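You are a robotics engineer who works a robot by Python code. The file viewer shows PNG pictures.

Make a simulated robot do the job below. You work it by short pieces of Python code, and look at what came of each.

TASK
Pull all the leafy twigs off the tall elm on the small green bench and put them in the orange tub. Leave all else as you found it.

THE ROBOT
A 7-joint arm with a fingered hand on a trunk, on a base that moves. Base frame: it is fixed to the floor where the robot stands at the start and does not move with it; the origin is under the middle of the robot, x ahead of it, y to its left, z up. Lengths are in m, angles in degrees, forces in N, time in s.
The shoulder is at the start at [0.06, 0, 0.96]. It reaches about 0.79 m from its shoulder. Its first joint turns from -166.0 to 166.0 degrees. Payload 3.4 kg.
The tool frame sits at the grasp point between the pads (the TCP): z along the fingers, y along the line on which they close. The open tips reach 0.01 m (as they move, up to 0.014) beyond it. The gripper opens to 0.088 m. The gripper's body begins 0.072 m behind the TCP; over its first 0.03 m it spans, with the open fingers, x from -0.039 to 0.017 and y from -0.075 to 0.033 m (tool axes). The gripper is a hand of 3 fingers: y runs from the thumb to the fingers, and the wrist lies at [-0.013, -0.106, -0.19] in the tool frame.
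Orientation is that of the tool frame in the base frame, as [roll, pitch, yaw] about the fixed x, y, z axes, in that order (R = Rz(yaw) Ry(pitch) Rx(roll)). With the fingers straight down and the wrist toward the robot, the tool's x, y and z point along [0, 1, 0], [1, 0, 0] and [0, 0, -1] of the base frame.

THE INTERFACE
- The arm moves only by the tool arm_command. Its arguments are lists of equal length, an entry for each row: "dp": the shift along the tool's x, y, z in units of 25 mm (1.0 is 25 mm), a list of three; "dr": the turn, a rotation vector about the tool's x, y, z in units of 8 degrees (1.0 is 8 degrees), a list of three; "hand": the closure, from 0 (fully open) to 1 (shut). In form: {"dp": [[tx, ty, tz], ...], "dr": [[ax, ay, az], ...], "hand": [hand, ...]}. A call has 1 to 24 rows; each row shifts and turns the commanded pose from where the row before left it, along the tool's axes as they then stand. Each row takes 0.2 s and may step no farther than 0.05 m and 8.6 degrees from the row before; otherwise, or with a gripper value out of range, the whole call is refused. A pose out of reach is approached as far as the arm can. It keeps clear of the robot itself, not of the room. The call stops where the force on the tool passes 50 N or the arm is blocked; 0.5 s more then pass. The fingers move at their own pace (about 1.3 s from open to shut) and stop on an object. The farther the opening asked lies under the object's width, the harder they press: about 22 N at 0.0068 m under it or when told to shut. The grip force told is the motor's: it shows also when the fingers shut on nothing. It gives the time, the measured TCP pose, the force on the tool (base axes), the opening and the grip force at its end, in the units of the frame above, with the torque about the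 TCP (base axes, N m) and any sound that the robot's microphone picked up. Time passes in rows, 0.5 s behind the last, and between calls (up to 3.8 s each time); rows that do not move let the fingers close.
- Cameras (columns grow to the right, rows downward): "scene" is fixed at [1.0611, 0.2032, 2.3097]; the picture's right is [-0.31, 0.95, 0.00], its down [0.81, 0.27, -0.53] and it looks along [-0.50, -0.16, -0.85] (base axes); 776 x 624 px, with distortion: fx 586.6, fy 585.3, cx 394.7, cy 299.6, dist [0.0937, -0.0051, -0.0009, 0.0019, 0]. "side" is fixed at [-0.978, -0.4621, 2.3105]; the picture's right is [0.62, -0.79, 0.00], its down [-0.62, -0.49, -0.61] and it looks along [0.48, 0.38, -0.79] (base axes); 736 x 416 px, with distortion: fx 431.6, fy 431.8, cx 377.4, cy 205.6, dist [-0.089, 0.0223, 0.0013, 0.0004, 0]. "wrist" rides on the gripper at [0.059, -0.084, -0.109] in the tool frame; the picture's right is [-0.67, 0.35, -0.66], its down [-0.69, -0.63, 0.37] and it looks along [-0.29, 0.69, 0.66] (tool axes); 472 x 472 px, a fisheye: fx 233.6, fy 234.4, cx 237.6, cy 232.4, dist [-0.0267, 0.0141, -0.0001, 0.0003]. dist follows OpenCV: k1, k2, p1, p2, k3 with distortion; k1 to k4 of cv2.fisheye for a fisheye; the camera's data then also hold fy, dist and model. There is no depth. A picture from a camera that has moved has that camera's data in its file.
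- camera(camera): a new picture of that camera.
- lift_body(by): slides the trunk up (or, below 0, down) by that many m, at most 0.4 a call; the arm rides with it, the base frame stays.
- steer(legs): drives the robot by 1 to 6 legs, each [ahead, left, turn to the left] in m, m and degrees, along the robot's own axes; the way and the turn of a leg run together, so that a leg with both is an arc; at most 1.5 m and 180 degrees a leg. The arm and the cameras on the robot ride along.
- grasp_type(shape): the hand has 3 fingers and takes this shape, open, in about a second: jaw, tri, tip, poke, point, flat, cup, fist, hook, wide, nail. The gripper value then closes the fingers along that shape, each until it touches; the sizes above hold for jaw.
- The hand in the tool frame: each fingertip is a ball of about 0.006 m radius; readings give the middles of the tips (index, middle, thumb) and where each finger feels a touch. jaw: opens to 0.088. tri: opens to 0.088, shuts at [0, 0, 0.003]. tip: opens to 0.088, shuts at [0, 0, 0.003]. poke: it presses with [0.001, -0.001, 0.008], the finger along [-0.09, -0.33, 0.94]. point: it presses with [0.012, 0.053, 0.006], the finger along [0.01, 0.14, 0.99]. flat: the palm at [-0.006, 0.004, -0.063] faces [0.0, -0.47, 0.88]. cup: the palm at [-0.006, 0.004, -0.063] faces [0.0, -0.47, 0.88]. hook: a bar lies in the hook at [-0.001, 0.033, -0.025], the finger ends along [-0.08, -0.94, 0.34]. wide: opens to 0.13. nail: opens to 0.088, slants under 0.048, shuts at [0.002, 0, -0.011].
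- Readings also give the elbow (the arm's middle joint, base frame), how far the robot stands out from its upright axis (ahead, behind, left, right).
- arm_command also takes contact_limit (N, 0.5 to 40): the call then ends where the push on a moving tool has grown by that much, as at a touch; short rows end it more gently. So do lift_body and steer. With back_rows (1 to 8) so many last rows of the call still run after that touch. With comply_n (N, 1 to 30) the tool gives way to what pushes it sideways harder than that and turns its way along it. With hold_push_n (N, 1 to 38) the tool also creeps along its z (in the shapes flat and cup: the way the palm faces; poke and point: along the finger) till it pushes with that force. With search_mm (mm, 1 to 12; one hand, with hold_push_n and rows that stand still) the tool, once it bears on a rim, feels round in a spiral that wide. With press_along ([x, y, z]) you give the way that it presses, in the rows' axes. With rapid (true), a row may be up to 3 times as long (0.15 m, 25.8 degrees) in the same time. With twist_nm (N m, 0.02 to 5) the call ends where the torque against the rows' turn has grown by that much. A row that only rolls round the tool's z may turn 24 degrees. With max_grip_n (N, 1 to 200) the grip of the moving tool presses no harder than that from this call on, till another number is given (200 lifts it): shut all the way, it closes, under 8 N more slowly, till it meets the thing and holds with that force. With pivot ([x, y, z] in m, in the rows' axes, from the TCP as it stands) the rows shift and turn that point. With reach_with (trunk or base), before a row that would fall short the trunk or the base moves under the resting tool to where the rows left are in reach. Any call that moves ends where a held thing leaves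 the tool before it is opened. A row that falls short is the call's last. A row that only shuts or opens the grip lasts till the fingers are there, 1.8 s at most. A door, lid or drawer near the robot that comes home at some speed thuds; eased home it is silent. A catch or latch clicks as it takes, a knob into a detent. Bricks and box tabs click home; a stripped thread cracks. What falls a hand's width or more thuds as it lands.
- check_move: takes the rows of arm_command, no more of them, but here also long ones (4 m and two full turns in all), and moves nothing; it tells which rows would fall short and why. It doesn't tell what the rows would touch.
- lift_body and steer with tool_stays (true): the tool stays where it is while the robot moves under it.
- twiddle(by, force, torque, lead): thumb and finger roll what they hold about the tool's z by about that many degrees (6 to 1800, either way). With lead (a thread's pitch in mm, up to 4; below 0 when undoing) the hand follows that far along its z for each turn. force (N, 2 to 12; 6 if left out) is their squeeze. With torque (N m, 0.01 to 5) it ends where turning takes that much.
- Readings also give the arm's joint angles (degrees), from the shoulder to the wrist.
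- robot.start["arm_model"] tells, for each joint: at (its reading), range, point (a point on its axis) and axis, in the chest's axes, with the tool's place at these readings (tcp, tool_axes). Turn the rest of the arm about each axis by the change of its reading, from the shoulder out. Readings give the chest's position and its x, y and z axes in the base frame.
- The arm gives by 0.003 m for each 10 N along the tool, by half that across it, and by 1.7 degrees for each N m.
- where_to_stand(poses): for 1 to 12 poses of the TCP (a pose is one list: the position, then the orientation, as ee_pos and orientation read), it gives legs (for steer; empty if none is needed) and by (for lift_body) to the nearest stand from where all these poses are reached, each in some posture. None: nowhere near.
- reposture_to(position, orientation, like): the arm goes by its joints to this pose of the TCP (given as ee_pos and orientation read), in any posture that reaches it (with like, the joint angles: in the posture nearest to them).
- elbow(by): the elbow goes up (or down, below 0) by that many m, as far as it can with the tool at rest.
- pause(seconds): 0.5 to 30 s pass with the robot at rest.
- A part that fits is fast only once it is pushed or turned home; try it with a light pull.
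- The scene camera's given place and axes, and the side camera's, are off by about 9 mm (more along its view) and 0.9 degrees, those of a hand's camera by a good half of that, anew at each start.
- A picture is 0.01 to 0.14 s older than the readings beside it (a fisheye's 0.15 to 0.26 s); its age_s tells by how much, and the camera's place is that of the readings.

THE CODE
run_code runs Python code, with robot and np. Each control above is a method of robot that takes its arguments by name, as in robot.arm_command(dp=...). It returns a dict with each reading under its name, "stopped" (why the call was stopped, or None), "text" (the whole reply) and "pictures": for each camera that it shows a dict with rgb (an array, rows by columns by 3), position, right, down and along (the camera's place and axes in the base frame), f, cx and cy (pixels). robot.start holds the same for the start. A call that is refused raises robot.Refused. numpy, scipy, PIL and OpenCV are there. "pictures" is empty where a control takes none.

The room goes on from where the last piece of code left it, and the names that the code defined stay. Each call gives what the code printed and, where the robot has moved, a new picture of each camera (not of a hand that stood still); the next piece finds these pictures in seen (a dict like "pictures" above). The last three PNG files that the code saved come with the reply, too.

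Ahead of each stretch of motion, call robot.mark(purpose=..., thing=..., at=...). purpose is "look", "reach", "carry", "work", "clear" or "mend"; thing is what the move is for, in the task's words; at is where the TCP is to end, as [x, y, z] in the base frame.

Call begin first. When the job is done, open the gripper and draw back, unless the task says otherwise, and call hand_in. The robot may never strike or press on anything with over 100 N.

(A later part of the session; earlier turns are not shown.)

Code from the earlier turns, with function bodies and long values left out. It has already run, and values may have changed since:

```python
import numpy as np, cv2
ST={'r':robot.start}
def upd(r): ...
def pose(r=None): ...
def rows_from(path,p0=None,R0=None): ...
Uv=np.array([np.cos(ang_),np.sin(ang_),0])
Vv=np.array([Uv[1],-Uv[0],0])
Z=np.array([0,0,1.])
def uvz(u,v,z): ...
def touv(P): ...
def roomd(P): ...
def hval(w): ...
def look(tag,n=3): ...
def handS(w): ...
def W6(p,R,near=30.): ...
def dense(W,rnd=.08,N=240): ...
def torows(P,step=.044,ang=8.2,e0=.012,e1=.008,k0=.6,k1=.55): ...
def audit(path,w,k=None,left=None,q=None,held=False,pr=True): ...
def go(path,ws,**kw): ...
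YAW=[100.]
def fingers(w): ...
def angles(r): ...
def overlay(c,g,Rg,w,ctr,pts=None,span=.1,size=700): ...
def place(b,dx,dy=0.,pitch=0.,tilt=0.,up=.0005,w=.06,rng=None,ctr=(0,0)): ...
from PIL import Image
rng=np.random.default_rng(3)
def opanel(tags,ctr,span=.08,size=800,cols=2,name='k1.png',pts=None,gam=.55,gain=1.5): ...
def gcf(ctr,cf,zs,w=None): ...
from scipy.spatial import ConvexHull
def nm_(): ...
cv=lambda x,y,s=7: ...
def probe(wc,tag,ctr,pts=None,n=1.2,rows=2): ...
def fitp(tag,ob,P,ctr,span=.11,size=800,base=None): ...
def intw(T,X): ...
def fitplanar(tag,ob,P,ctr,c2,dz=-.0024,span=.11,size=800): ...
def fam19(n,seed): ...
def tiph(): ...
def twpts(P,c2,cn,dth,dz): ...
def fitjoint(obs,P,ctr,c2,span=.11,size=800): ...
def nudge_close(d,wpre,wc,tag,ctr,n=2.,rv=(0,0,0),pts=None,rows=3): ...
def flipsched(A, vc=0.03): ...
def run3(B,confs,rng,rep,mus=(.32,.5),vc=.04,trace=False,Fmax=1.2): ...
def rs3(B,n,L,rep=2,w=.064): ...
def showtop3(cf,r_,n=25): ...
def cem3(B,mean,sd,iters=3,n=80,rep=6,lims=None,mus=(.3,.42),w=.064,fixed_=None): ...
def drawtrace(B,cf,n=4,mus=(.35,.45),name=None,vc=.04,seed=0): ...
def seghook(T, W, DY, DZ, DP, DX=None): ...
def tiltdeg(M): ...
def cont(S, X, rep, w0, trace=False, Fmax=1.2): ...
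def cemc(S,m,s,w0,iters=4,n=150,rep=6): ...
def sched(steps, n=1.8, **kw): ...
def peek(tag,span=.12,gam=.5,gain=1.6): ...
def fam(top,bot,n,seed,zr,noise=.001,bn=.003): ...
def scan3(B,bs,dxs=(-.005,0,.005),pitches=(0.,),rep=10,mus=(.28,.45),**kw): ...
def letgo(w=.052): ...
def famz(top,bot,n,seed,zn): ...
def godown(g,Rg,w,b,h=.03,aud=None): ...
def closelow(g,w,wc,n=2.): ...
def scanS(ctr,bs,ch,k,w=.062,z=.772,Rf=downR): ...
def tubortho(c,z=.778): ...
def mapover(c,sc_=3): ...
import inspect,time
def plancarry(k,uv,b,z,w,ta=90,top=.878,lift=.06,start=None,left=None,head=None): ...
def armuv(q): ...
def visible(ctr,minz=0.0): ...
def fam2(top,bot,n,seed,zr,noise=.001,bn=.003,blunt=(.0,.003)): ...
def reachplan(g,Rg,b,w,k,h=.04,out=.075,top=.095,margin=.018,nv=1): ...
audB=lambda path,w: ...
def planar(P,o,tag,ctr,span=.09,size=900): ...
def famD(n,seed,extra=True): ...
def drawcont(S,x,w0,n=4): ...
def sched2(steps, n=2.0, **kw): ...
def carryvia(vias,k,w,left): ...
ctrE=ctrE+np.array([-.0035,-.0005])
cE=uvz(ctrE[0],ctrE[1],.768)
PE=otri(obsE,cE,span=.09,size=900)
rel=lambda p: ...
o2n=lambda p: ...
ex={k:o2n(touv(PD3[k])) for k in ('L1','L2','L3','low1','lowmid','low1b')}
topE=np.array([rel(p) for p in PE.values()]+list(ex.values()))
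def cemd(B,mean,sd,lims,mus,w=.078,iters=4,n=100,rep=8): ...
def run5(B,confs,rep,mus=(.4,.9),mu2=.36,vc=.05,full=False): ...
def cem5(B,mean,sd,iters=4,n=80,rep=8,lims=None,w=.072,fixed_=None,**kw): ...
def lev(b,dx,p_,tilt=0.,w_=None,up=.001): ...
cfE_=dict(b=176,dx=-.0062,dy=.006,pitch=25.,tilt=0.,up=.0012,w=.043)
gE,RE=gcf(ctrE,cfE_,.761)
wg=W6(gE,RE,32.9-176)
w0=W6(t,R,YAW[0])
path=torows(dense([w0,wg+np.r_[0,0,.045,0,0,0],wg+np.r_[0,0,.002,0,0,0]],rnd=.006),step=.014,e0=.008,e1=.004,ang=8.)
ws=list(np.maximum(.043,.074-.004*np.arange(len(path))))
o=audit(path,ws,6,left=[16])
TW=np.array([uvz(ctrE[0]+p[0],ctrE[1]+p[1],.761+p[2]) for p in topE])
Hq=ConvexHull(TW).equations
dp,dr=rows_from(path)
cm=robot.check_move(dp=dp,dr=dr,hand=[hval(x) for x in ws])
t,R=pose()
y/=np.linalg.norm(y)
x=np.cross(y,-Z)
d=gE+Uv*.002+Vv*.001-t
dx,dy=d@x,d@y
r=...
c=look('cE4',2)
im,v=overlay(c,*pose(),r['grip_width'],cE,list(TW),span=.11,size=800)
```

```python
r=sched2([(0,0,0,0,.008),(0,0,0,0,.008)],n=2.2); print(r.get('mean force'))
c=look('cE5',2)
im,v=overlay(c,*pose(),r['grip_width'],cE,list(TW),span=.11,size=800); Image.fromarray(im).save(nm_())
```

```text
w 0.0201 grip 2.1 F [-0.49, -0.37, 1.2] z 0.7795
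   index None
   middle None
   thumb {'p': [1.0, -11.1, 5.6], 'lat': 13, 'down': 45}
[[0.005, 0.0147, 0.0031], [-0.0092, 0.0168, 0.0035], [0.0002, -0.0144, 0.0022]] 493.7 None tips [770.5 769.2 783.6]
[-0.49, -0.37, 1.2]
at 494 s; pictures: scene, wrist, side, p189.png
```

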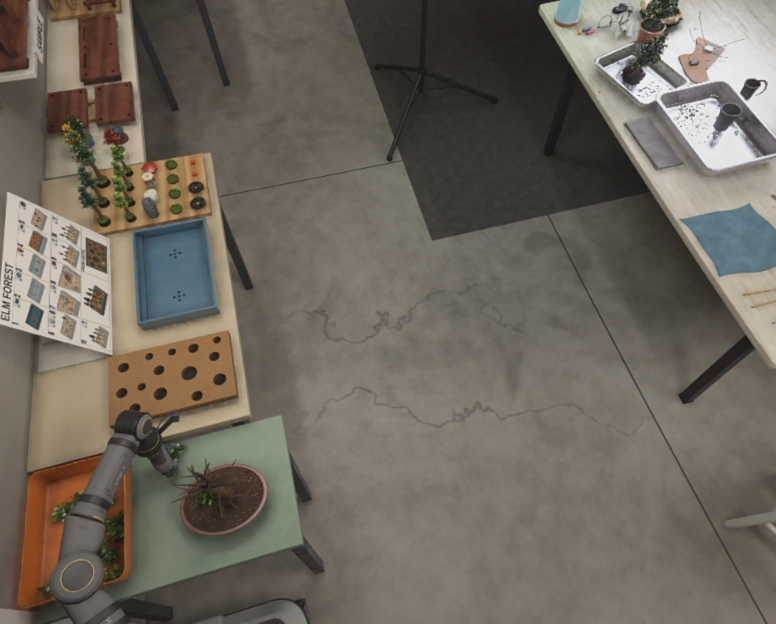

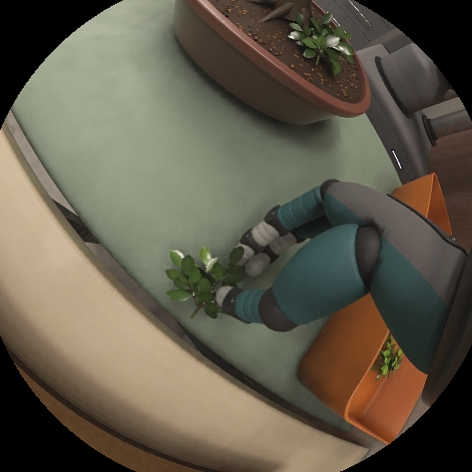

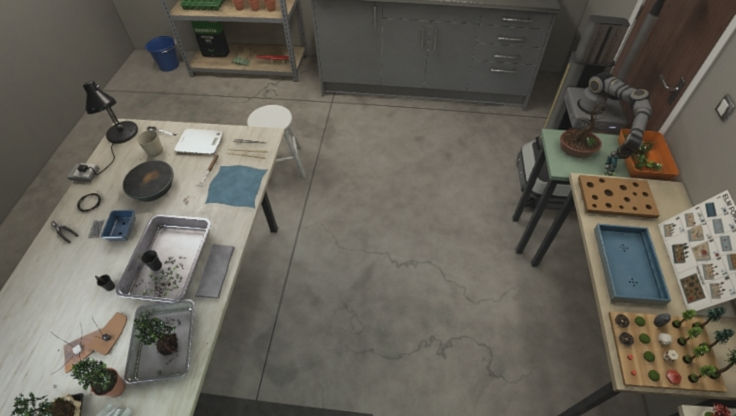

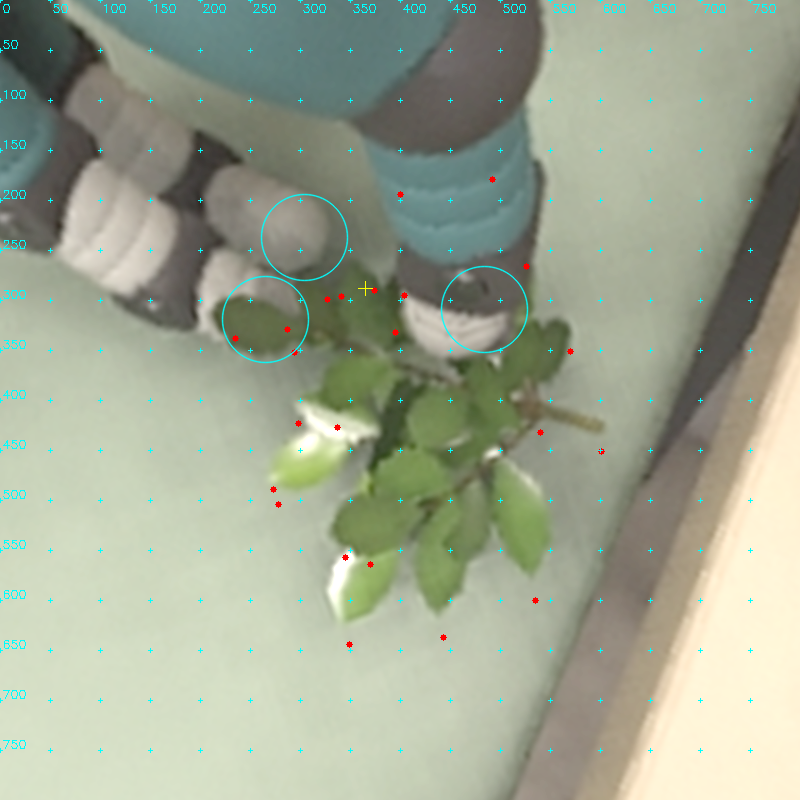

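```python
r=sched2([(0,-.002,-.0005,0,.010),(0,-.0035,-.0015,0,.010),(0,-.0035,-.0015,0,.010),(0,-.0035,-.0015,0,.010)],n=2.); print(r.get('mean force'))
c=look('cE6',2)
im,v=overlay(c,*pose(),r['grip_width'],cE,list(TW),span=.11,size=800); Image.fromarray(im).save(nm_())
```

```text
w 0.0189 grip 2.2 F [0.53, 0.53, 2.11] z 0.7786
   index {'p': [5.1, 10.7, 5.6], 'lat': -2, 'down': 33}
   middle None
   thumb {'p': [1.3, -9.6, 4.4], 'lat': 15, 'down': 33}
[[0.0053, 0.015, 0.0027], [-0.0092, 0.0168, 0.0035], [0.0001, -0.0138, 0.0016]] 494.6 None tips [769.8 768.3 783. ]
[0.53, 0.53, 2.11]
at 495 s; pictures: scene, wrist, side, p190.png
```

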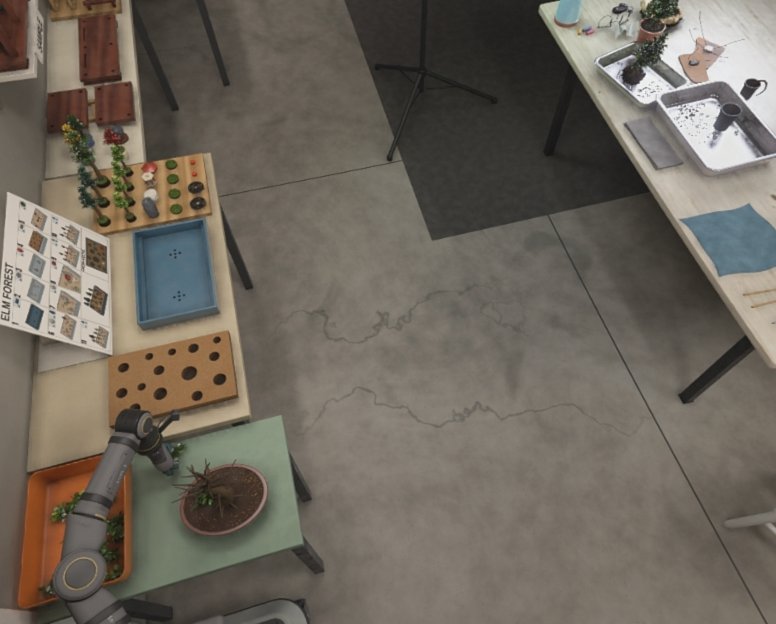

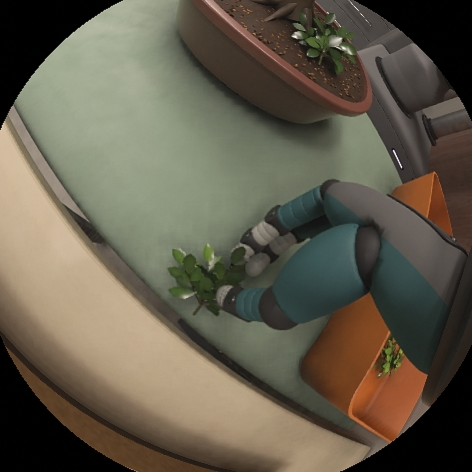

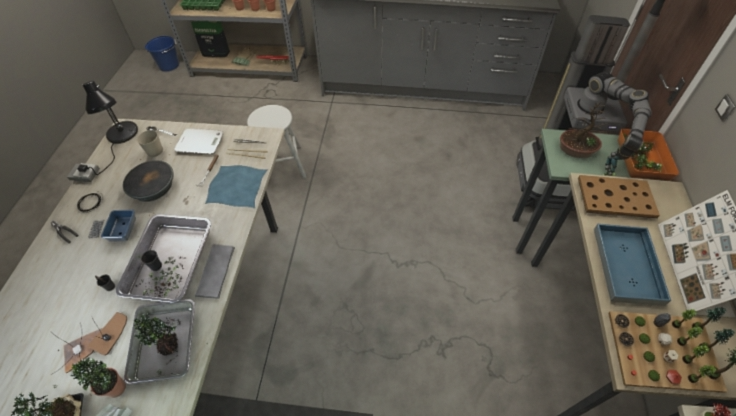

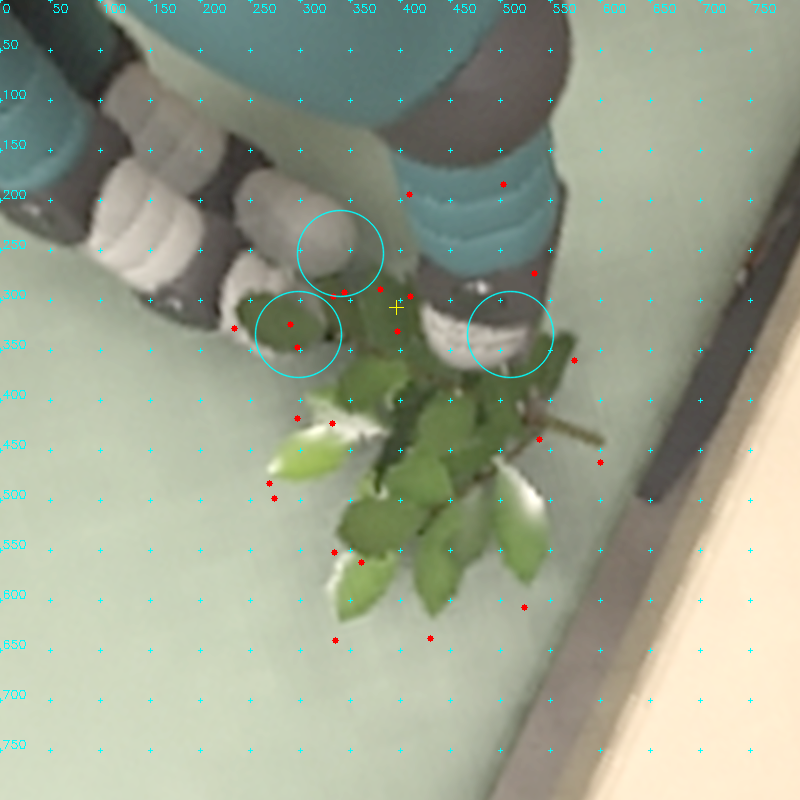

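```python
r=sched2([(0,0,.002,0,.010),(0,0,.005,0,.010),(0,0,.009,0,.010),(0,0,.012,0,.010)],n=2.)
c=look('cE7',2)
im,v=overlay(c,*pose(),r['grip_width'],cE+Z*.01,None,span=.11,size=800); Image.fromarray(im).save(nm_())
```

```text
w 0.015 grip 2.2 F None z 0.7878
   index None
   middle None
   thumb None
[[0.0053, 0.0119, 0.0029], [-0.0106, 0.0155, 0.003], [0.0002, -0.0127, 0.0025]] 496.1 stopped in row 4: the held thing left the tool; the commanded pose is now the measured one tips [780.1 778.5 790.9]
at 496 s; pictures: scene, wrist, side, p191.png
```

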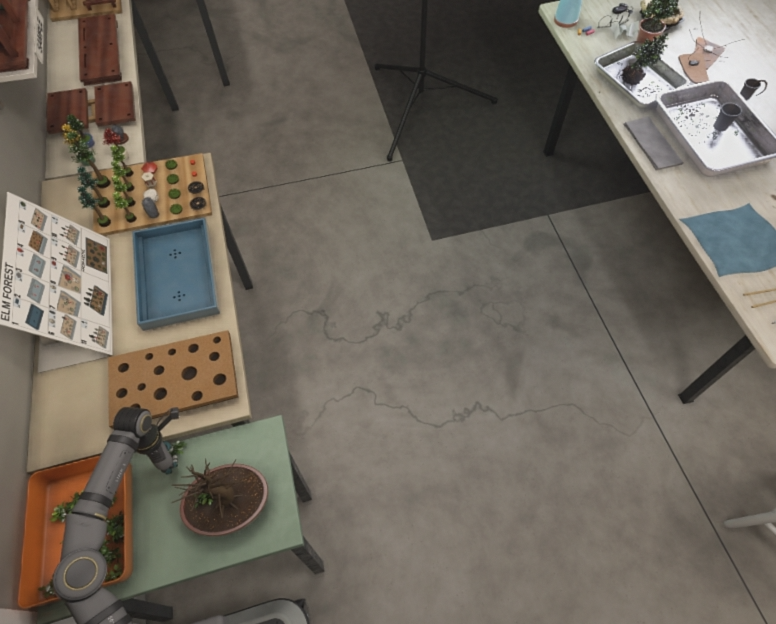

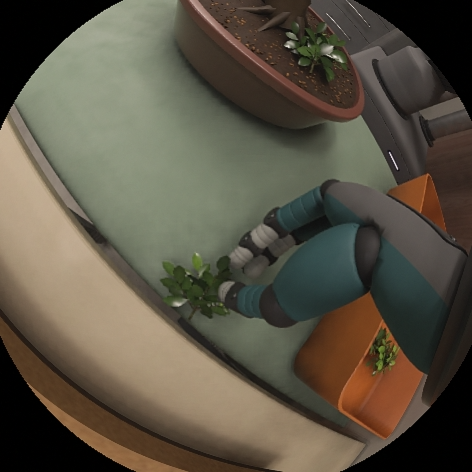

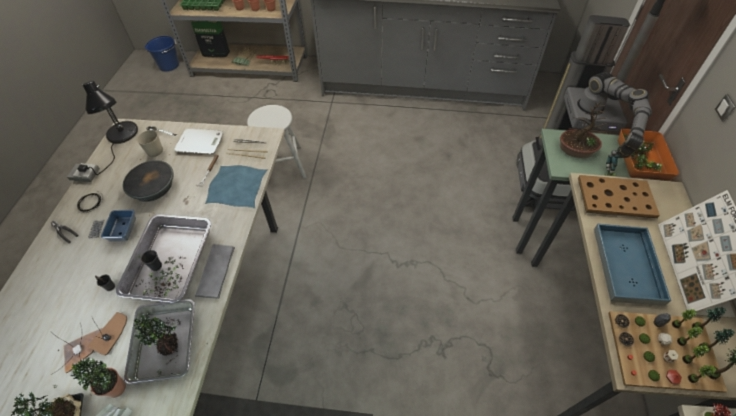

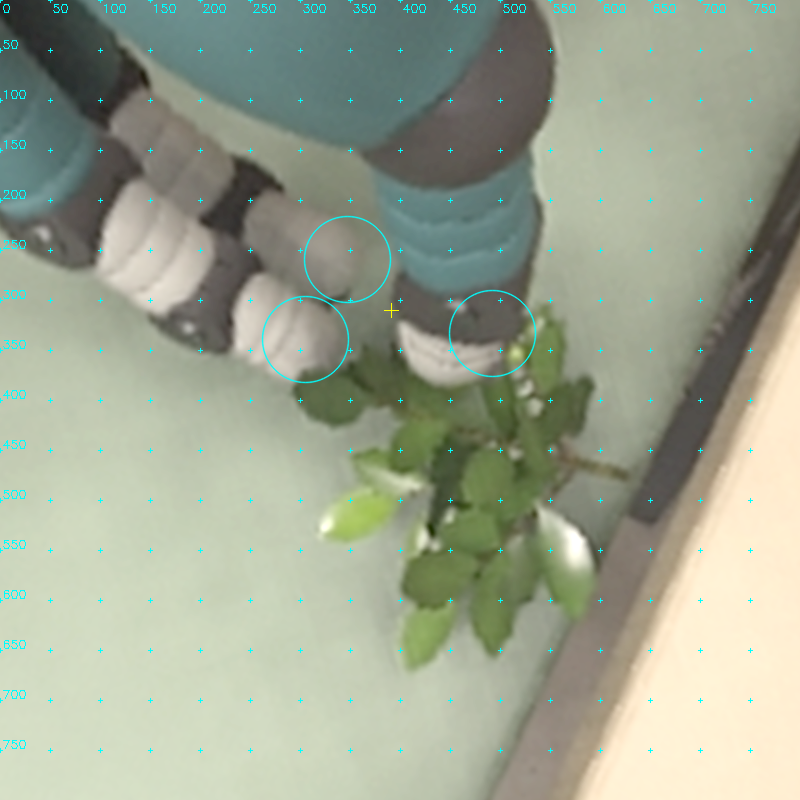

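```python
r=upd(robot.pause(seconds=.5)); angles(r); print(r['fingertips'])
c=look('cE8',3)
opanel(['cE3','cE8'],cE,span=.09,size=900,cols=2,name=nm_(),gam=.7,gain=1.25)
```

```text
w 0.0149 grip 1.5 F [0.22, 0.51, -0.17] z 0.7894
   index None
   middle None
   thumb None
[[0.0053, 0.0112, 0.0033], [-0.009, 0.0149, 0.0024], [0.0002, -0.0127, 0.0025]]
at 497 s; pictures: scene, wrist, side, p192.png
```

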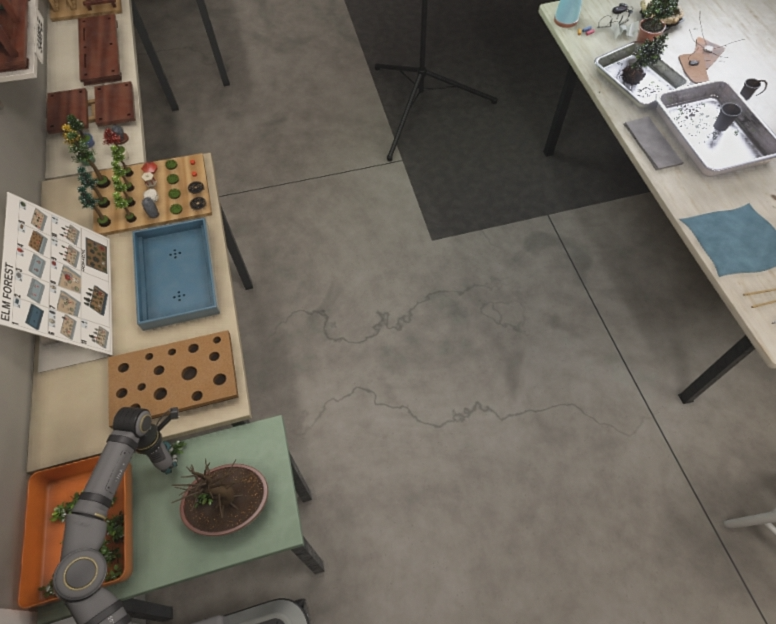

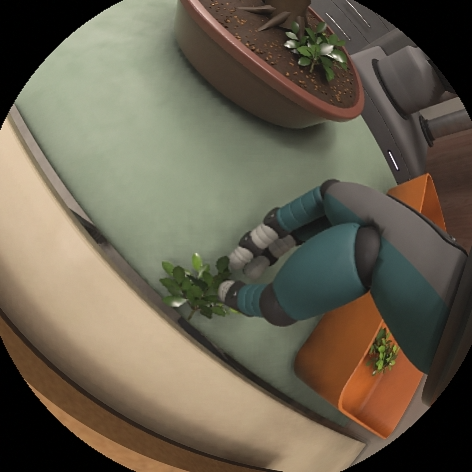

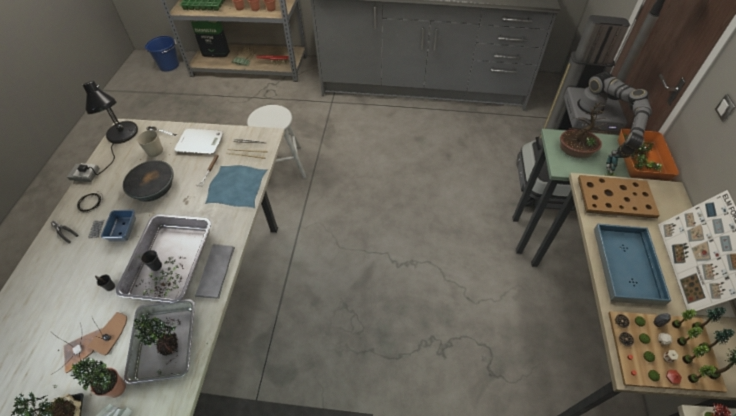

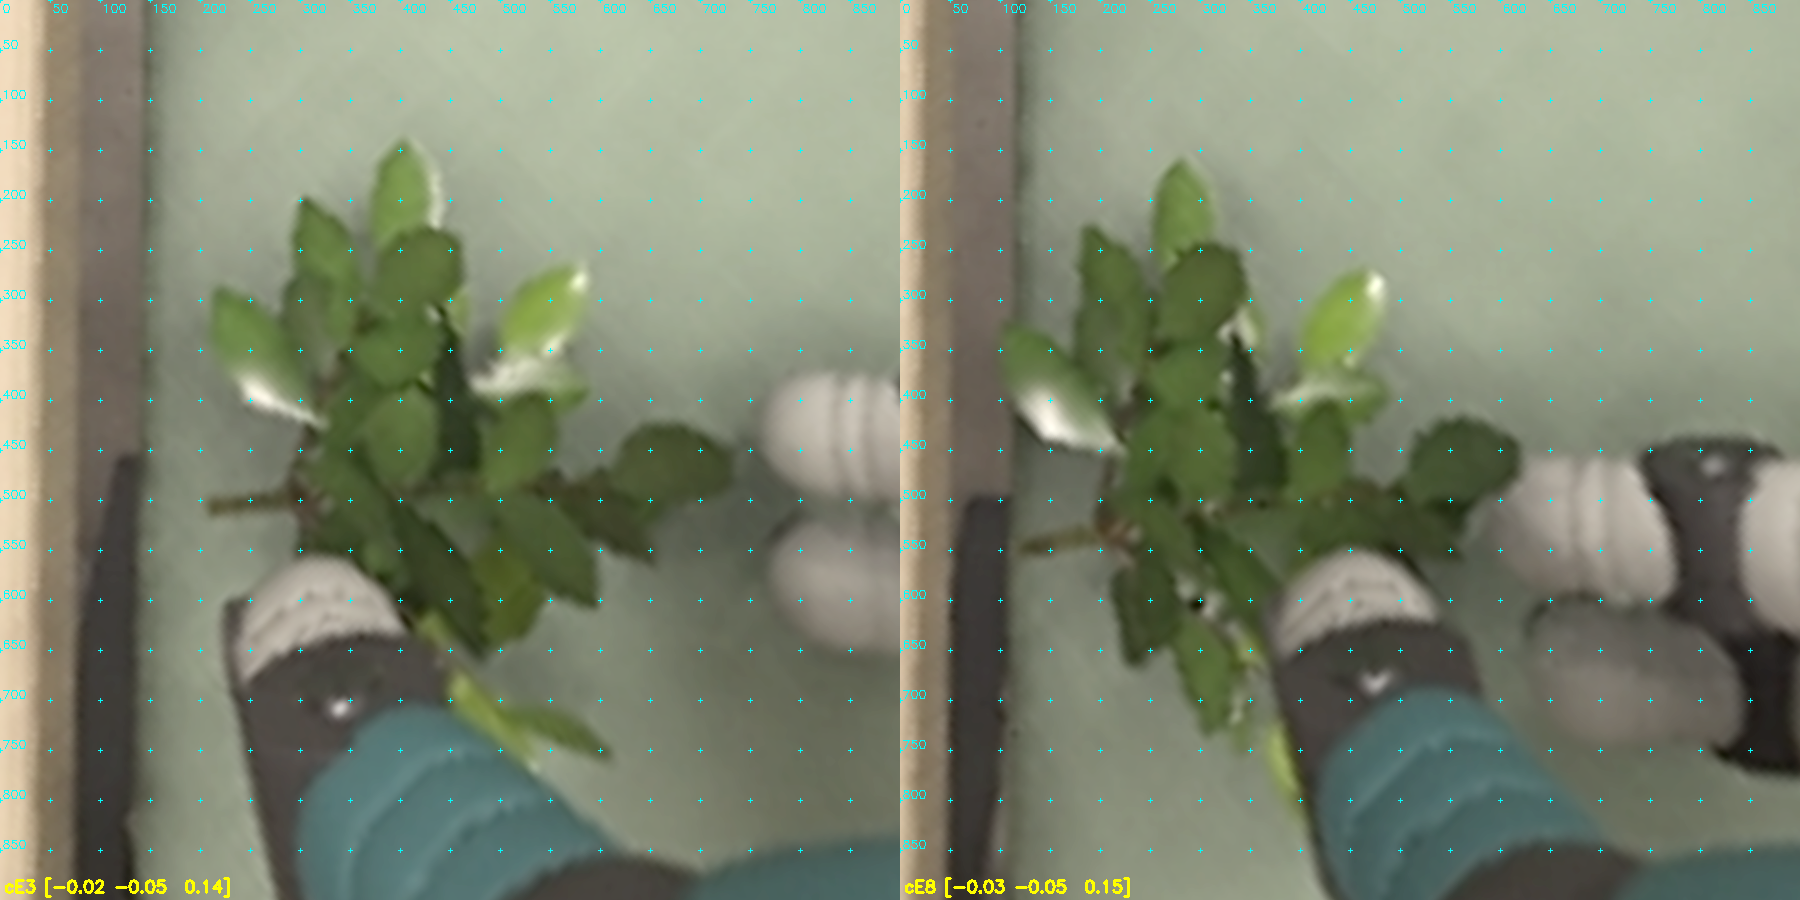

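```python
o8=dict(white=(280,160),big2=(185,228),big=(103,325),stalk=(118,550),low1=(478,268),up4=(620,450),rear=(235,665),rear2=(340,750),wh2=(335,250))
PE2,mvE2=planar(PE,o8,'cE8',cE)
def moveTW(TW,mv,ctr):
    a=np.radians(mv[0]); Q=touv(TW)-touv(ctr); Q=np.c_[np.cos(a)*Q[:,0]-np.sin(a)*Q[:,1]+mv[1]*1e-3,np.sin(a)*Q[:,0]+np.cos(a)*Q[:,1]+mv[2]*1e-3,Q[:,2]]+touv(ctr); return np.array([uvz(*q) for q in Q])
TW2=moveTW(TW,mvE2,cE); ctrE2=ctrE+mvE2[1:]*1e-3; print(ctrE2)
t,R=pose(); print(touv(t))
cfE_=dict(b=172,dx=-.0015,dy=.0065,pitch=24.,tilt=0.,up=.001,w=.031)
gE,RE=gcf(ctrE2,cfE_,.761); print(touv(gE)); wg=W6(gE,RE,32.9-172); w0=W6(t,R,YAW[0])
Hq=ConvexHull(TW2).equations
path=[(t+(gE-t)*[.25,.25,0],R)]+torows(dense([w0+np.r_[(gE-t)*[.25,.25,0],0,0,0],np.r_[gE[:2],t[2]-.001,wg[3:]],wg+np.r_[0,0,.001,0,0,0]],rnd=.003),step=.006,e0=.005,e1=.003)
ws=[.026]+[.031]*(len(path)-1)
for (p,R_),w_ in zip(path,ws):
    H,nf=handS(w_); P=H[:,:3]@R_.T+p; d=(P@Hq[:,:3].T+Hq[:,3]).max(1)-H[:,3]; m=P[:,2]>.778; ds=roomd(P[m])-H[m,3]; F=np.array([f[0,:3] for f in fingers(w_)])@R_.T+p
    print(touv(p).round(4),round(w_,3),'twig gap %.1f'%(d.min()*1000),'tips',(((F@Hq[:,:3].T+Hq[:,3]).max(1)-.006)*1000).round(1),'side %.1f'%(ds.min()*1000),touv(P[m][ds.argmin()]).round(3))
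o=audit(path,ws,6,left=[16])
```

```text
turn,du,dv [-5.9 -5.5  2.7] {'white': [0, 0], 'big2': [-1, -1], 'big': [3, 1], 'stalk': [7, -1], 'low1': [-3, 12], 'up4': [-4, -4], 'rear': [-6, -5], 'rear2': [3, -2], 'wh2': [3, 5]}
[0.0287 0.2842]
[0.0388 0.2878 0.7894]
[0.0353 0.2848 0.78  ]
[0.0379 0.2871 0.7894] 0.026 twig gap 2.0 tips [2.  5.1 9.8] side 10.6 [0.054 0.295 0.779]
[0.0357 0.285  0.7872] 0.031 twig gap 2.9 tips [ 2.9  4.7 10.9] side 8.7 [0.015 0.288 0.794]
[0.0353 0.2848 0.7836] 0.031 twig gap 3.0 tips [3.  3.7 8.2] side 8.4 [0.014 0.288 0.79 ]
[0.0353 0.2848 0.781 ] 0.031 twig gap 3.2 tips [3.2 3.3 6.2] side 8.4 [0.014 0.288 0.788]
rows 4 clear wood/leaf/room [0.084 0.089 0.002] at [3 3 3] ikerr 0.0000 jump 3 margin 18 [-29.  71. -72.  58.  57.  97. 148.]
at 497 s; pictures: none, as the robot has not moved
```

```python
yh=RE[:,1]*[1,1,0]; yh/=np.linalg.norm(yh); pull=Uv*.04
path2=path+[(gE+Z*.001+pull*f,RE) for f in (.12,.32,.55,.78,.93,1.)]; ws2=ws+[.027]*6
o=audit(path2,ws2,6,left=[16])
robot.mark(purpose='mend',thing='fallen leafy twig',at=path2[-1][0].tolist())
r=go(path2,ws2,contact_limit=4.,max_grip_n=6); YAW[0]=wg[3]; angles(r); print(tiph(),r['fingertips'])
c=look('cE9',3); cE3_=uvz(ctrE2[0]+.033,ctrE2[1],.768)
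opanel(['cE9'],cE3_,span=.09,size=900,cols=1,name=nm_(),gam=.7,gain=1.25)
```

```text
rows 10 clear wood/leaf/room [0.058 0.059 0.002] at [9 9 3] ikerr 0.0002 jump 4 margin 18 [-39.  66. -74.  76.  55.  92. 141.]
go: t 498.8 stopped in row 7: the force on the tool changed by as much as was asked; the commanded pose now lies on the row's line, as far along as the tool got err mm [-24.1 -15.2  -1.5] deg 0.1 w 0.0247 grip 0.1 q [-32.  70. -72.  62.  57.  95. 146.] [] {'touch': [None, None, [-0.0001, -0.0179, 0.0079]], 'stopped in row 7': "the force on the tool changed by as much as was asked; the commanded pose now lies on the row's line, as far along as the tool got"}
w 0.0247 grip 0.1 F None z 0.7795
   index None
   middle None
   thumb {'p': [-0.1, -17.9, 7.9], 'lat': 0, 'down': 54}
[768.5 768.3 785.8] [[0.005, 0.0184, 0.0038], [-0.0095, 0.0203, 0.0032], [-0.0001, -0.0216, 0.0027]]
at 499 s; pictures: scene, wrist, side, p193.png
```

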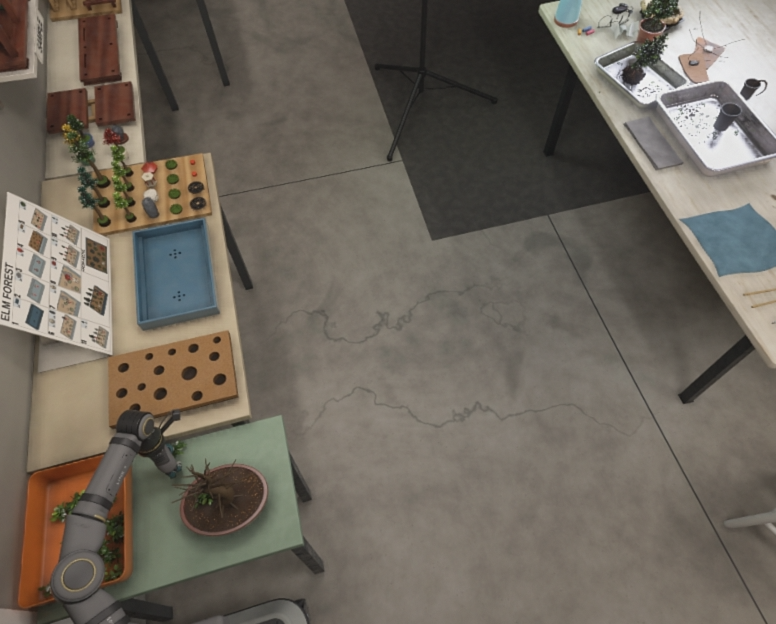

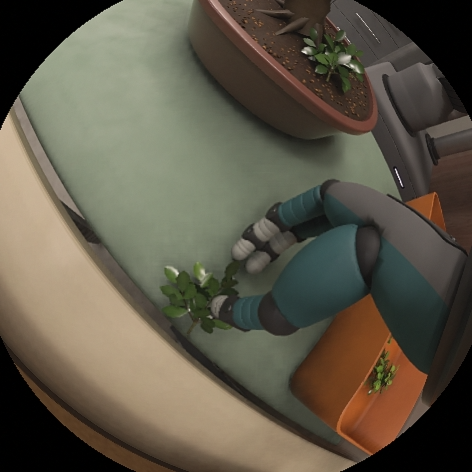

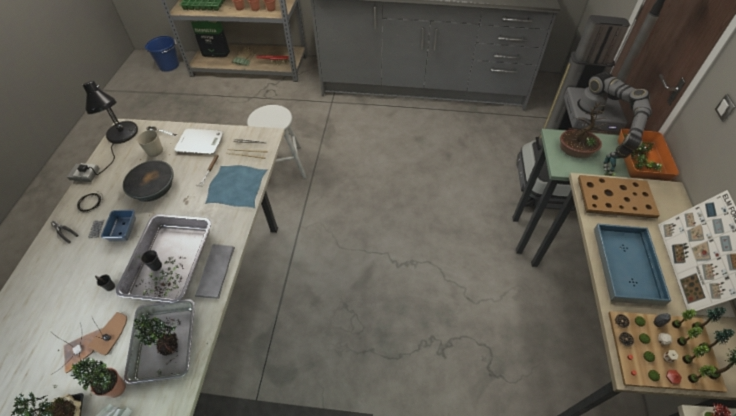

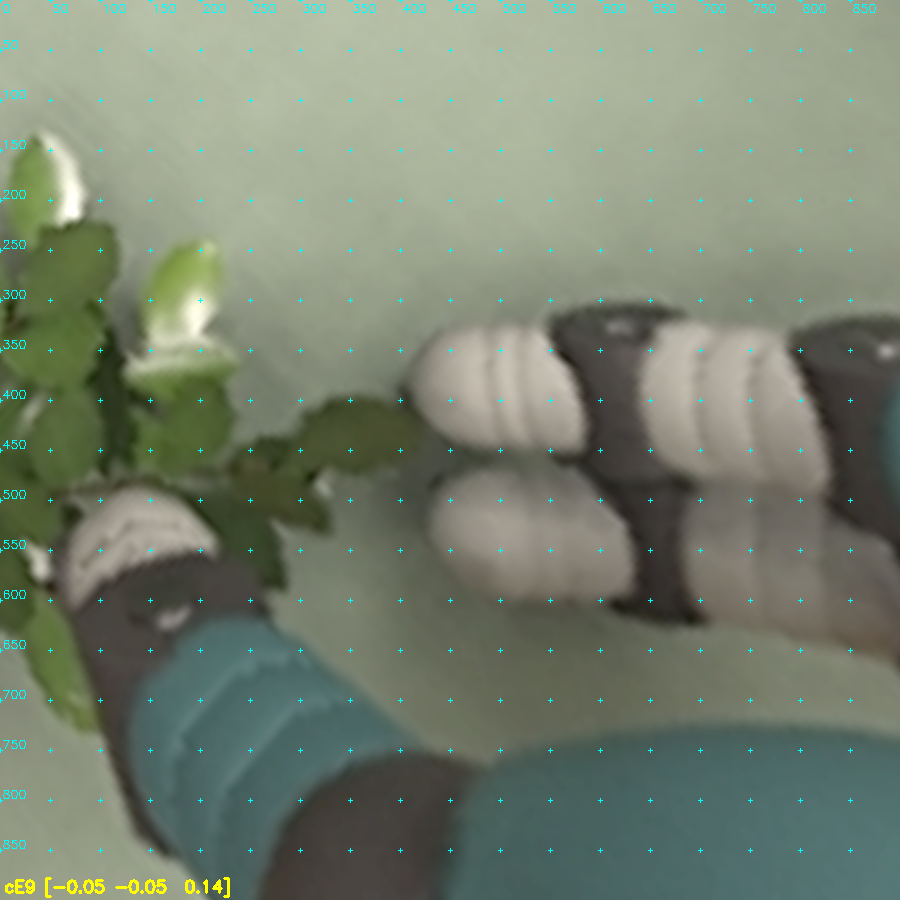

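```python
names=list(PE)+list(ex); a=np.radians(mvE2[0]); Rm=np.array([[np.cos(a),-np.sin(a),0],[np.sin(a),np.cos(a),0],[0,0,1]])
def famE(n,seed,rot=0.):
    rg_=np.random.default_rng(seed); out=[]; a=np.radians(rot); Rm=np.array([[np.cos(a),-np.sin(a),0],[np.sin(a),np.cos(a),0],[0,0,1]])
    for i in range(n):
        T=topE.copy(); T[:,2]-=rg_.uniform(0,.0015); T[names.index('up4'),2]=rg_.uniform(.025,.035); T[names.index('rear2'),2]=rg_.uniform(.0025,.005); T=np.vstack([T,[[.008,-.0215,rg_.uniform(.006,.01)]]])
        out+=fam2(T@Rm.T,np.array([[-.008,.004,0],[0,-.012,0],[.003,.009,0],[.008,-.015,0]])@Rm.T,1,seed*100+i,(0,1e-6),noise=.001,bn=.002,blunt=(.001,.003))
    return out
BE2=famE(16,12,mvE2[0])
def sideclear(ctr,cf):
    g,R=gcf(ctr,cf,.761); H,nf=handS(cf['w']); P=H[:,:3]@R.T+g; m=P[:,2]>.785; return (roomd(P[m])-H[m,3]).min()
def cem6(B,ctr,mean,sd,iters,n=100,rep=8,lims={},w=.074,minc=-.001,**kw):
    keys=list(mean); m=np.array([mean[k] for k in keys],float); s=np.array([sd[k] for k in keys],float); L=dict(up=(.0006,.025),w1=(.012,.05),w2=(.005,.04),dz=(0,.035)); L.update(lims)
    mk=lambda x:{**dict(dy=0.,tilt=0.,pitch=0.,up=.0008,w=w,w1=.03,w2=.02,dz=0.),**dict(zip(keys,map(float,x)))}
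    for it in range(iters):
        X=[]
        for _ in range(4000):
            x=m+rng.normal(size=len(keys))*s
            for j,k in enumerate(keys):
                if k in L: x[j]=np.clip(x[j],*L[k])
            if ctr is None or sideclear(ctr,mk(x))>minc: X.append(x)
            if len(X)==n: break
        X=np.array(X); y=run5(B,[mk(x) for x in X],rep,**kw).mean(1); el=np.argsort(-y-rng.random(len(X))*1e-3)[:max(8,n//5)]; m=X[el].mean(0); s=.4*s+.6*X[el].std(0)
        print(it,len(X),'mean %.2f elite %.2f'%(y.mean(),y[el].mean()),{k:(round(a*1000,1),round(b*1000,1)) if k in('dx','dy','up','w1','w2','dz','sy') else (round(a,1),round(b,1)) for k,a,b in zip(keys,m.tolist(),s.tolist())})
    return mk(m)
t0=time.time()
cfA=cem6(BE2,ctrE2,dict(b=68,dx=.003,pitch=-10,tilt=8,up=.001,w1=.035,w2=.02,dz=.012),dict(b=14,dx=.005,pitch=8,tilt=9,up=.0006,w1=.007,w2=.005,dz=.006),5,mus=(.33,.52),mu2=.33)
print(cfA,time.time()-t0)
```

```text
0 100 mean 0.03 elite 0.17 {'b': (80.9, 10.3), 'dx': (3.3, 4.2), 'pitch': (-8.5, 5.0), 'tilt': (6.1, 7.9), 'up': (0.9, 0.4), 'w1': (35.6, 6.4), 'w2': (17.9, 5.1), 'dz': (14.0, 6.7)}
1 100 mean 0.05 elite 0.19 {'b': (84.7, 7.9), 'dx': (3.3, 3.1), 'pitch': (-6.8, 3.9), 'tilt': (6.5, 8.4), 'up': (1.0, 0.3), 'w1': (35.7, 5.6), 'w2': (18.3, 5.1), 'dz': (12.3, 6.8)}
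2 100 mean 0.08 elite 0.27 {'b': (86.5, 7.4), 'dx': (3.6, 2.1), 'pitch': (-5.3, 4.0), 'tilt': (7.1, 8.0), 'up': (1.0, 0.3), 'w1': (34.0, 6.0), 'w2': (18.2, 4.6), 'dz': (15.0, 7.4)}
3 100 mean 0.11 elite 0.28 {'b': (85.8, 6.6), 'dx': (4.2, 1.7), 'pitch': (-5.0, 3.5), 'tilt': (3.4, 7.7), 'up': (1.0, 0.3), 'w1': (34.0, 5.6), 'w2': (19.6, 3.7), 'dz': (15.2, 7.1)}
4 100 mean 0.10 elite 0.29 {'b': (85.9, 5.6), 'dx': (4.3, 1.4), 'pitch': (-6.1, 2.9), 'tilt': (1.8, 6.9), 'up': (1.0, 0.3), 'w1': (35.4, 4.8), 'w2': (18.6, 3.5), 'dz': (14.8, 6.6)}
{'dy': 0.0, 'tilt': 1.8089048199070743, 'pitch': -6.070282254419127, 'up': 0.0010184799831724556, 'w': 0.074, 'w1': 0.03535473580025892, 'w2': 0.018596372681830793, 'dz': 0.014793446876301361, 'b': 85.90823849365971, 'dx': 0.004346089490309001} 96.20314383506775
at 499 s; pictures: none, as the robot has not moved
```

```python
BE0=famE(16,13,0.)
bs=list(range(0,360,15)); dxs=(-.008,-.004,0,.004,.008)
base=dict(dy=0.,pitch=0.,tilt=0.,up=.0008,w=.07,w1=.024,w2=.014,dz=.009)
Y=run5(BE0,[{**base,'b':b,'dx':dx} for b in bs for dx in dxs],10,mus=(.33,.52),mu2=.33).mean(1).reshape(len(bs),-1)
print([(b,y.round(1).tolist()) for b,y in zip(bs,Y) if y.max()>.25])
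cfF=cem6(BE0,None,dict(b=185,dx=.003,pitch=3,tilt=0,up=.0008,w1=.024,w2=.014,dz=.01),dict(b=14,dx=.004,pitch=3,tilt=4,up=.0002,w1=.006,w2=.004,dz=.005),4,w=.062,mus=(.33,.52),mu2=.33)
```

```text
[(0, [0.2, 0.4, 0.5, 0.4, 0.2]), (15, [0.2, 0.4, 0.5, 0.7, 0.3]), (30, [0.0, 0.1, 0.2, 0.1, 0.4]), (150, [0.1, 0.0, 0.0, 0.0, 0.3]), (165, [0.0, 0.2, 0.4, 0.4, 0.5]), (180, [0.1, 0.0, 0.5, 0.7, 0.4]), (195, [0.2, 0.4, 0.6, 0.5, 0.7]), (210, [0.0, 0.2, 0.3, 0.1, 0.0]), (255, [0.0, 0.3, 0.1, 0.0, 0.0]), (270, [0.0, 0.5, 0.3, 0.0, 0.0]), (285, [0.0, 0.0, 0.1, 0.3, 0.0]), (345, [0.1, 0.3, 0.1, 0.1, 0.0])]
0 100 mean 0.36 elite 0.69 {'b': (186.4, 11.3), 'dx': (4.0, 3.4), 'pitch': (1.7, 2.3), 'tilt': (0.2, 4.2), 'up': (0.7, 0.1), 'w1': (26.4, 4.9), 'w2': (13.8, 4.0), 'dz': (10.3, 3.8)}
1 100 mean 0.44 elite 0.71 {'b': (186.0, 9.7), 'dx': (4.5, 3.1), 'pitch': (1.0, 1.7), 'tilt': (2.5, 3.9), 'up': (0.8, 0.1), 'w1': (25.9, 4.4), 'w2': (13.9, 4.1), 'dz': (11.4, 3.3)}
2 100 mean 0.52 elite 0.79 {'b': (188.1, 8.8), 'dx': (4.4, 2.7), 'pitch': (1.6, 1.6), 'tilt': (2.8, 4.0), 'up': (0.8, 0.1), 'w1': (26.1, 4.4), 'w2': (14.0, 3.9), 'dz': (11.1, 2.8)}
3 100 mean 0.55 elite 0.82 {'b': (190.2, 8.4), 'dx': (4.6, 2.3), 'pitch': (1.4, 1.4), 'tilt': (3.1, 3.5), 'up': (0.8, 0.1), 'w1': (29.1, 4.0), 'w2': (15.4, 3.8), 'dz': (12.9, 2.1)}
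at 499 s; pictures: none, as the robot has not moved
```

```python
cfG=cem6(BE0,None,dict(b=12,dx=.003,pitch=-2,tilt=0,up=.001,w1=.026,w2=.015,dz=.011),dict(b=12,dx=.004,pitch=2,tilt=4,up=.0002,w1=.005,w2=.004,dz=.004),4,w=.062,lims=dict(up=(.001,.01)),mus=(.33,.52),mu2=.33)
def dragtest(cf,wc,du,dv,n=24):
    G=[];Rr=[]
    for i in range(n): g_,R_=place(rng=rng,**cf); G.append(g_);Rr.append(R_)
    G=np.array(G,np.float32);Rr=np.array(Rr,np.float32); tc=(cf['w']-wc)/.04+.1
    def hook(t,g0,R0):
        f=np.clip((t-tc)/1.,0,1); return (g0+np.array([du,-dv,0])*f).astype(np.float32),R0,np.full((len(g0),1),max(wc,cf['w']-.04*t)/.088,np.float32)
    bi=np.arange(n)%len(BE2); o=simulate4(BE2,bi,G,Rr,np.full(n,cf['w']),rng.uniform(.33,.52,n),hook=hook,tc=tc+1.1,tl=.001,v=.04,trace=True,mub=.8)
    d=(o['x']-np.array([BE2[j]['cm'] for j in bi]))*[1,-1,1]*1000; yaw=-np.degrees(np.arctan2(o['M'][:,1,0],o['M'][:,0,0])); tl=np.degrees(np.arccos(np.clip(o['M'][:,2,2],-1,1)))
    print({k:round(v,4) for k,v in cf.items()},wc,'side %.0f'%(sideclear(ctrE2,cf)*1000),'du',np.percentile(d[:,0],[10,50,90]).round(),'dv',np.percentile(d[:,1],[10,50,90]).round(),'yaw',np.percentile(yaw,[10,50,90]).round(),'tilt',np.percentile(tl,[50,90]).round())
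for b,dx,tl in [(100,0.,0),(100,.004,0),(92,.006,0),(92,.010,0),(110,0.,0),(85,.008,0)]:
    for wc in (.042,.05): dragtest(dict(b=b,dx=dx,dy=0.,pitch=0.,tilt=tl,up=.0015,w=.074),wc,.055,.01)
```

```text
0 100 mean 0.40 elite 0.75 {'b': (13.4, 10.7), 'dx': (2.5, 2.8), 'pitch': (-2.1, 1.6), 'tilt': (0.1, 3.4), 'up': (1.1, 0.2), 'w1': (29.3, 4.8), 'w2': (14.6, 5.1), 'dz': (13.0, 3.7)}
1 100 mean 0.52 elite 0.80 {'b': (11.1, 7.9), 'dx': (1.6, 2.4), 'pitch': (-2.2, 1.5), 'tilt': (0.2, 3.9), 'up': (1.1, 0.2), 'w1': (29.2, 3.9), 'w2': (14.9, 4.3), 'dz': (13.9, 3.2)}
2 100 mean 0.61 elite 0.88 {'b': (10.9, 6.7), 'dx': (2.6, 1.9), 'pitch': (-2.2, 1.2), 'tilt': (1.3, 3.7), 'up': (1.1, 0.1), 'w1': (29.9, 3.4), 'w2': (14.3, 4.1), 'dz': (14.8, 3.5)}
3 100 mean 0.65 elite 0.89 {'b': (11.1, 6.0), 'dx': (3.0, 1.4), 'pitch': (-2.0, 1.1), 'tilt': (0.4, 3.7), 'up': (1.1, 0.1), 'w1': (30.2, 3.4), 'w2': (16.1, 4.0), 'dz': (16.0, 3.0)}
{'b': 100, 'dx': 0.0, 'dy': 0.0, 'pitch': 0.0, 'tilt': 0, 'up': 0.0015, 'w': 0.074} 0.042 side 12 du [54. 58. 61.] dv [ 6. 11. 12.] yaw [-22. -13.  -3.] tilt [2. 5.]
{'b': 100, 'dx': 0.0, 'dy': 0.0, 'pitch': 0.0, 'tilt': 0, 'up': 0.0015, 'w': 0.074} 0.05 side 12 du [-2.  3. 54.] dv [-3. -1.  7.] yaw [-15. -12.  -9.] tilt [2. 8.]
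{'b': 100, 'dx': 0.004, 'dy': 0.0, 'pitch': 0.0, 'tilt': 0, 'up': 0.0015, 'w': 0.074} 0.042 side 9 du [54. 58. 60.] dv [ 8. 12. 14.] yaw [-20. -13.  -9.] tilt [ 1. 20.]
{'b': 100, 'dx': 0.004, 'dy': 0.0, 'pitch': 0.0, 'tilt': 0, 'up': 0.0015, 'w': 0.074} 0.05 side 9 du [ 2.  4. 37.] dv [-3. -1.  5.] yaw [-18. -14. -11.] tilt [2. 7.]
{'b': 92, 'dx': 0.006, 'dy': 0.0, 'pitch': 0.0, 'tilt': 0, 'up': 0.0015, 'w': 0.074} 0.042 side 10 du [56. 59. 62.] dv [10. 12. 13.] yaw [-27. -16.  -4.] tilt [ 3. 18.]
{'b': 92, 'dx': 0.006, 'dy': 0.0, 'pitch': 0.0, 'tilt': 0, 'up': 0.0015, 'w': 0.074} 0.05 side 10 du [ 0. 17. 61.] dv [-1.  4. 12.] yaw [-25. -14.  -3.] tilt [ 2. 40.]
{'b': 92, 'dx': 0.01, 'dy': 0.0, 'pitch': 0.0, 'tilt': 0, 'up': 0.0015, 'w': 0.074} 0.042 side 6 du [57. 60. 63.] dv [ 9. 13. 17.] yaw [-22. -13.  -5.] tilt [ 3. 16.]
{'b': 92, 'dx': 0.01, 'dy': 0.0, 'pitch': 0.0, 'tilt': 0, 'up': 0.0015, 'w': 0.074} 0.05 side 6 du [ 4. 57. 60.] dv [ 2. 12. 14.] yaw [-20.  -6.  -2.] tilt [2. 7.]
{'b': 110, 'dx': 0.0, 'dy': 0.0, 'pitch': 0.0, 'tilt': 0, 'up': 0.0015, 'w': 0.074} 0.042 side 7 du [55. 58. 59.] dv [ 7. 10. 13.] yaw [-16.  -8.  -2.] tilt [2. 4.]
{'b': 110, 'dx': 0.0, 'dy': 0.0, 'pitch': 0.0, 'tilt': 0, 'up': 0.0015, 'w': 0.074} 0.05 side 7 du [2. 3. 5.] dv [-4. -3. -1.] yaw [-17.  -9.  -5.] tilt [2. 6.]
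{'b': 85, 'dx': 0.008, 'dy': 0.0, 'pitch': 0.0, 'tilt': 0, 'up': 0.0015, 'w': 0.074} 0.042 side 2 du [56. 61. 67.] dv [ 9. 11. 15.] yaw [-23. -16.  -1.] tilt [ 3. 17.]
{'b': 85, 'dx': 0.008, 'dy': 0.0, 'pitch': 0.0, 'tilt': 0, 'up': 0.0015, 'w': 0.074} 0.05 side 2 du [31. 60. 61.] dv [ 7. 12. 16.] yaw [-13.  -5.  17.] tilt [ 3. 53.]
at 499 s; pictures: none, as the robot has not moved
```

```python
import inspect,time
print(ST['r']['text'])
c=look('top6',3)
Image.fromarray(c['rgb'].astype(np.uint8)).resize((944,944),Image.LANCZOS).save('k0.png')
```

```text
t: 498.8
ee_pos: [0.8185, -0.4889, 0.7795]
orientation: [-156.0, 0.1, 130.8]
wrist_force: [0.2, 0.2, 1.4]
torque: [-0.01, 0.03, 0.02]
grip_width: 0.0247
grasp_force: 0.1
shape: jaw
fingertips: [[0.005, 0.0184, 0.0038], [-0.0095, 0.0203, 0.0032], [-0.0001, -0.0216, 0.0027]]
touch: [-, -, [-0.0001, -0.0179, 0.0079]]
joint angles: [-32.0, 69.9, -72.4, 62.5, 56.8, 95.4, 145.8]
elbow: [1.1186, -0.4454, 1.0128]
joints allow a turn about the tool's z of: [30.0, -360.0]
trunk travel left (down, up): [-0.404, 0.186]
robot x, y, heading: [1.3019, -0.2014, -147.2]
stands out: [0.634, 0.259, 0.273, 0.269]
chest position: [1.3017, -0.2018, 0.9307]
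chest axes: [[-0.8407, -0.5415, 0.0], [0.5415, -0.8407, -0.0007], [0.0003, -0.0006, 1.0]]
stopped in row 7: the force on the tool changed by as much as was asked; the commanded pose now lies on the row's line, as far along as the tool got
at 499 s; pictures: k0.png
```

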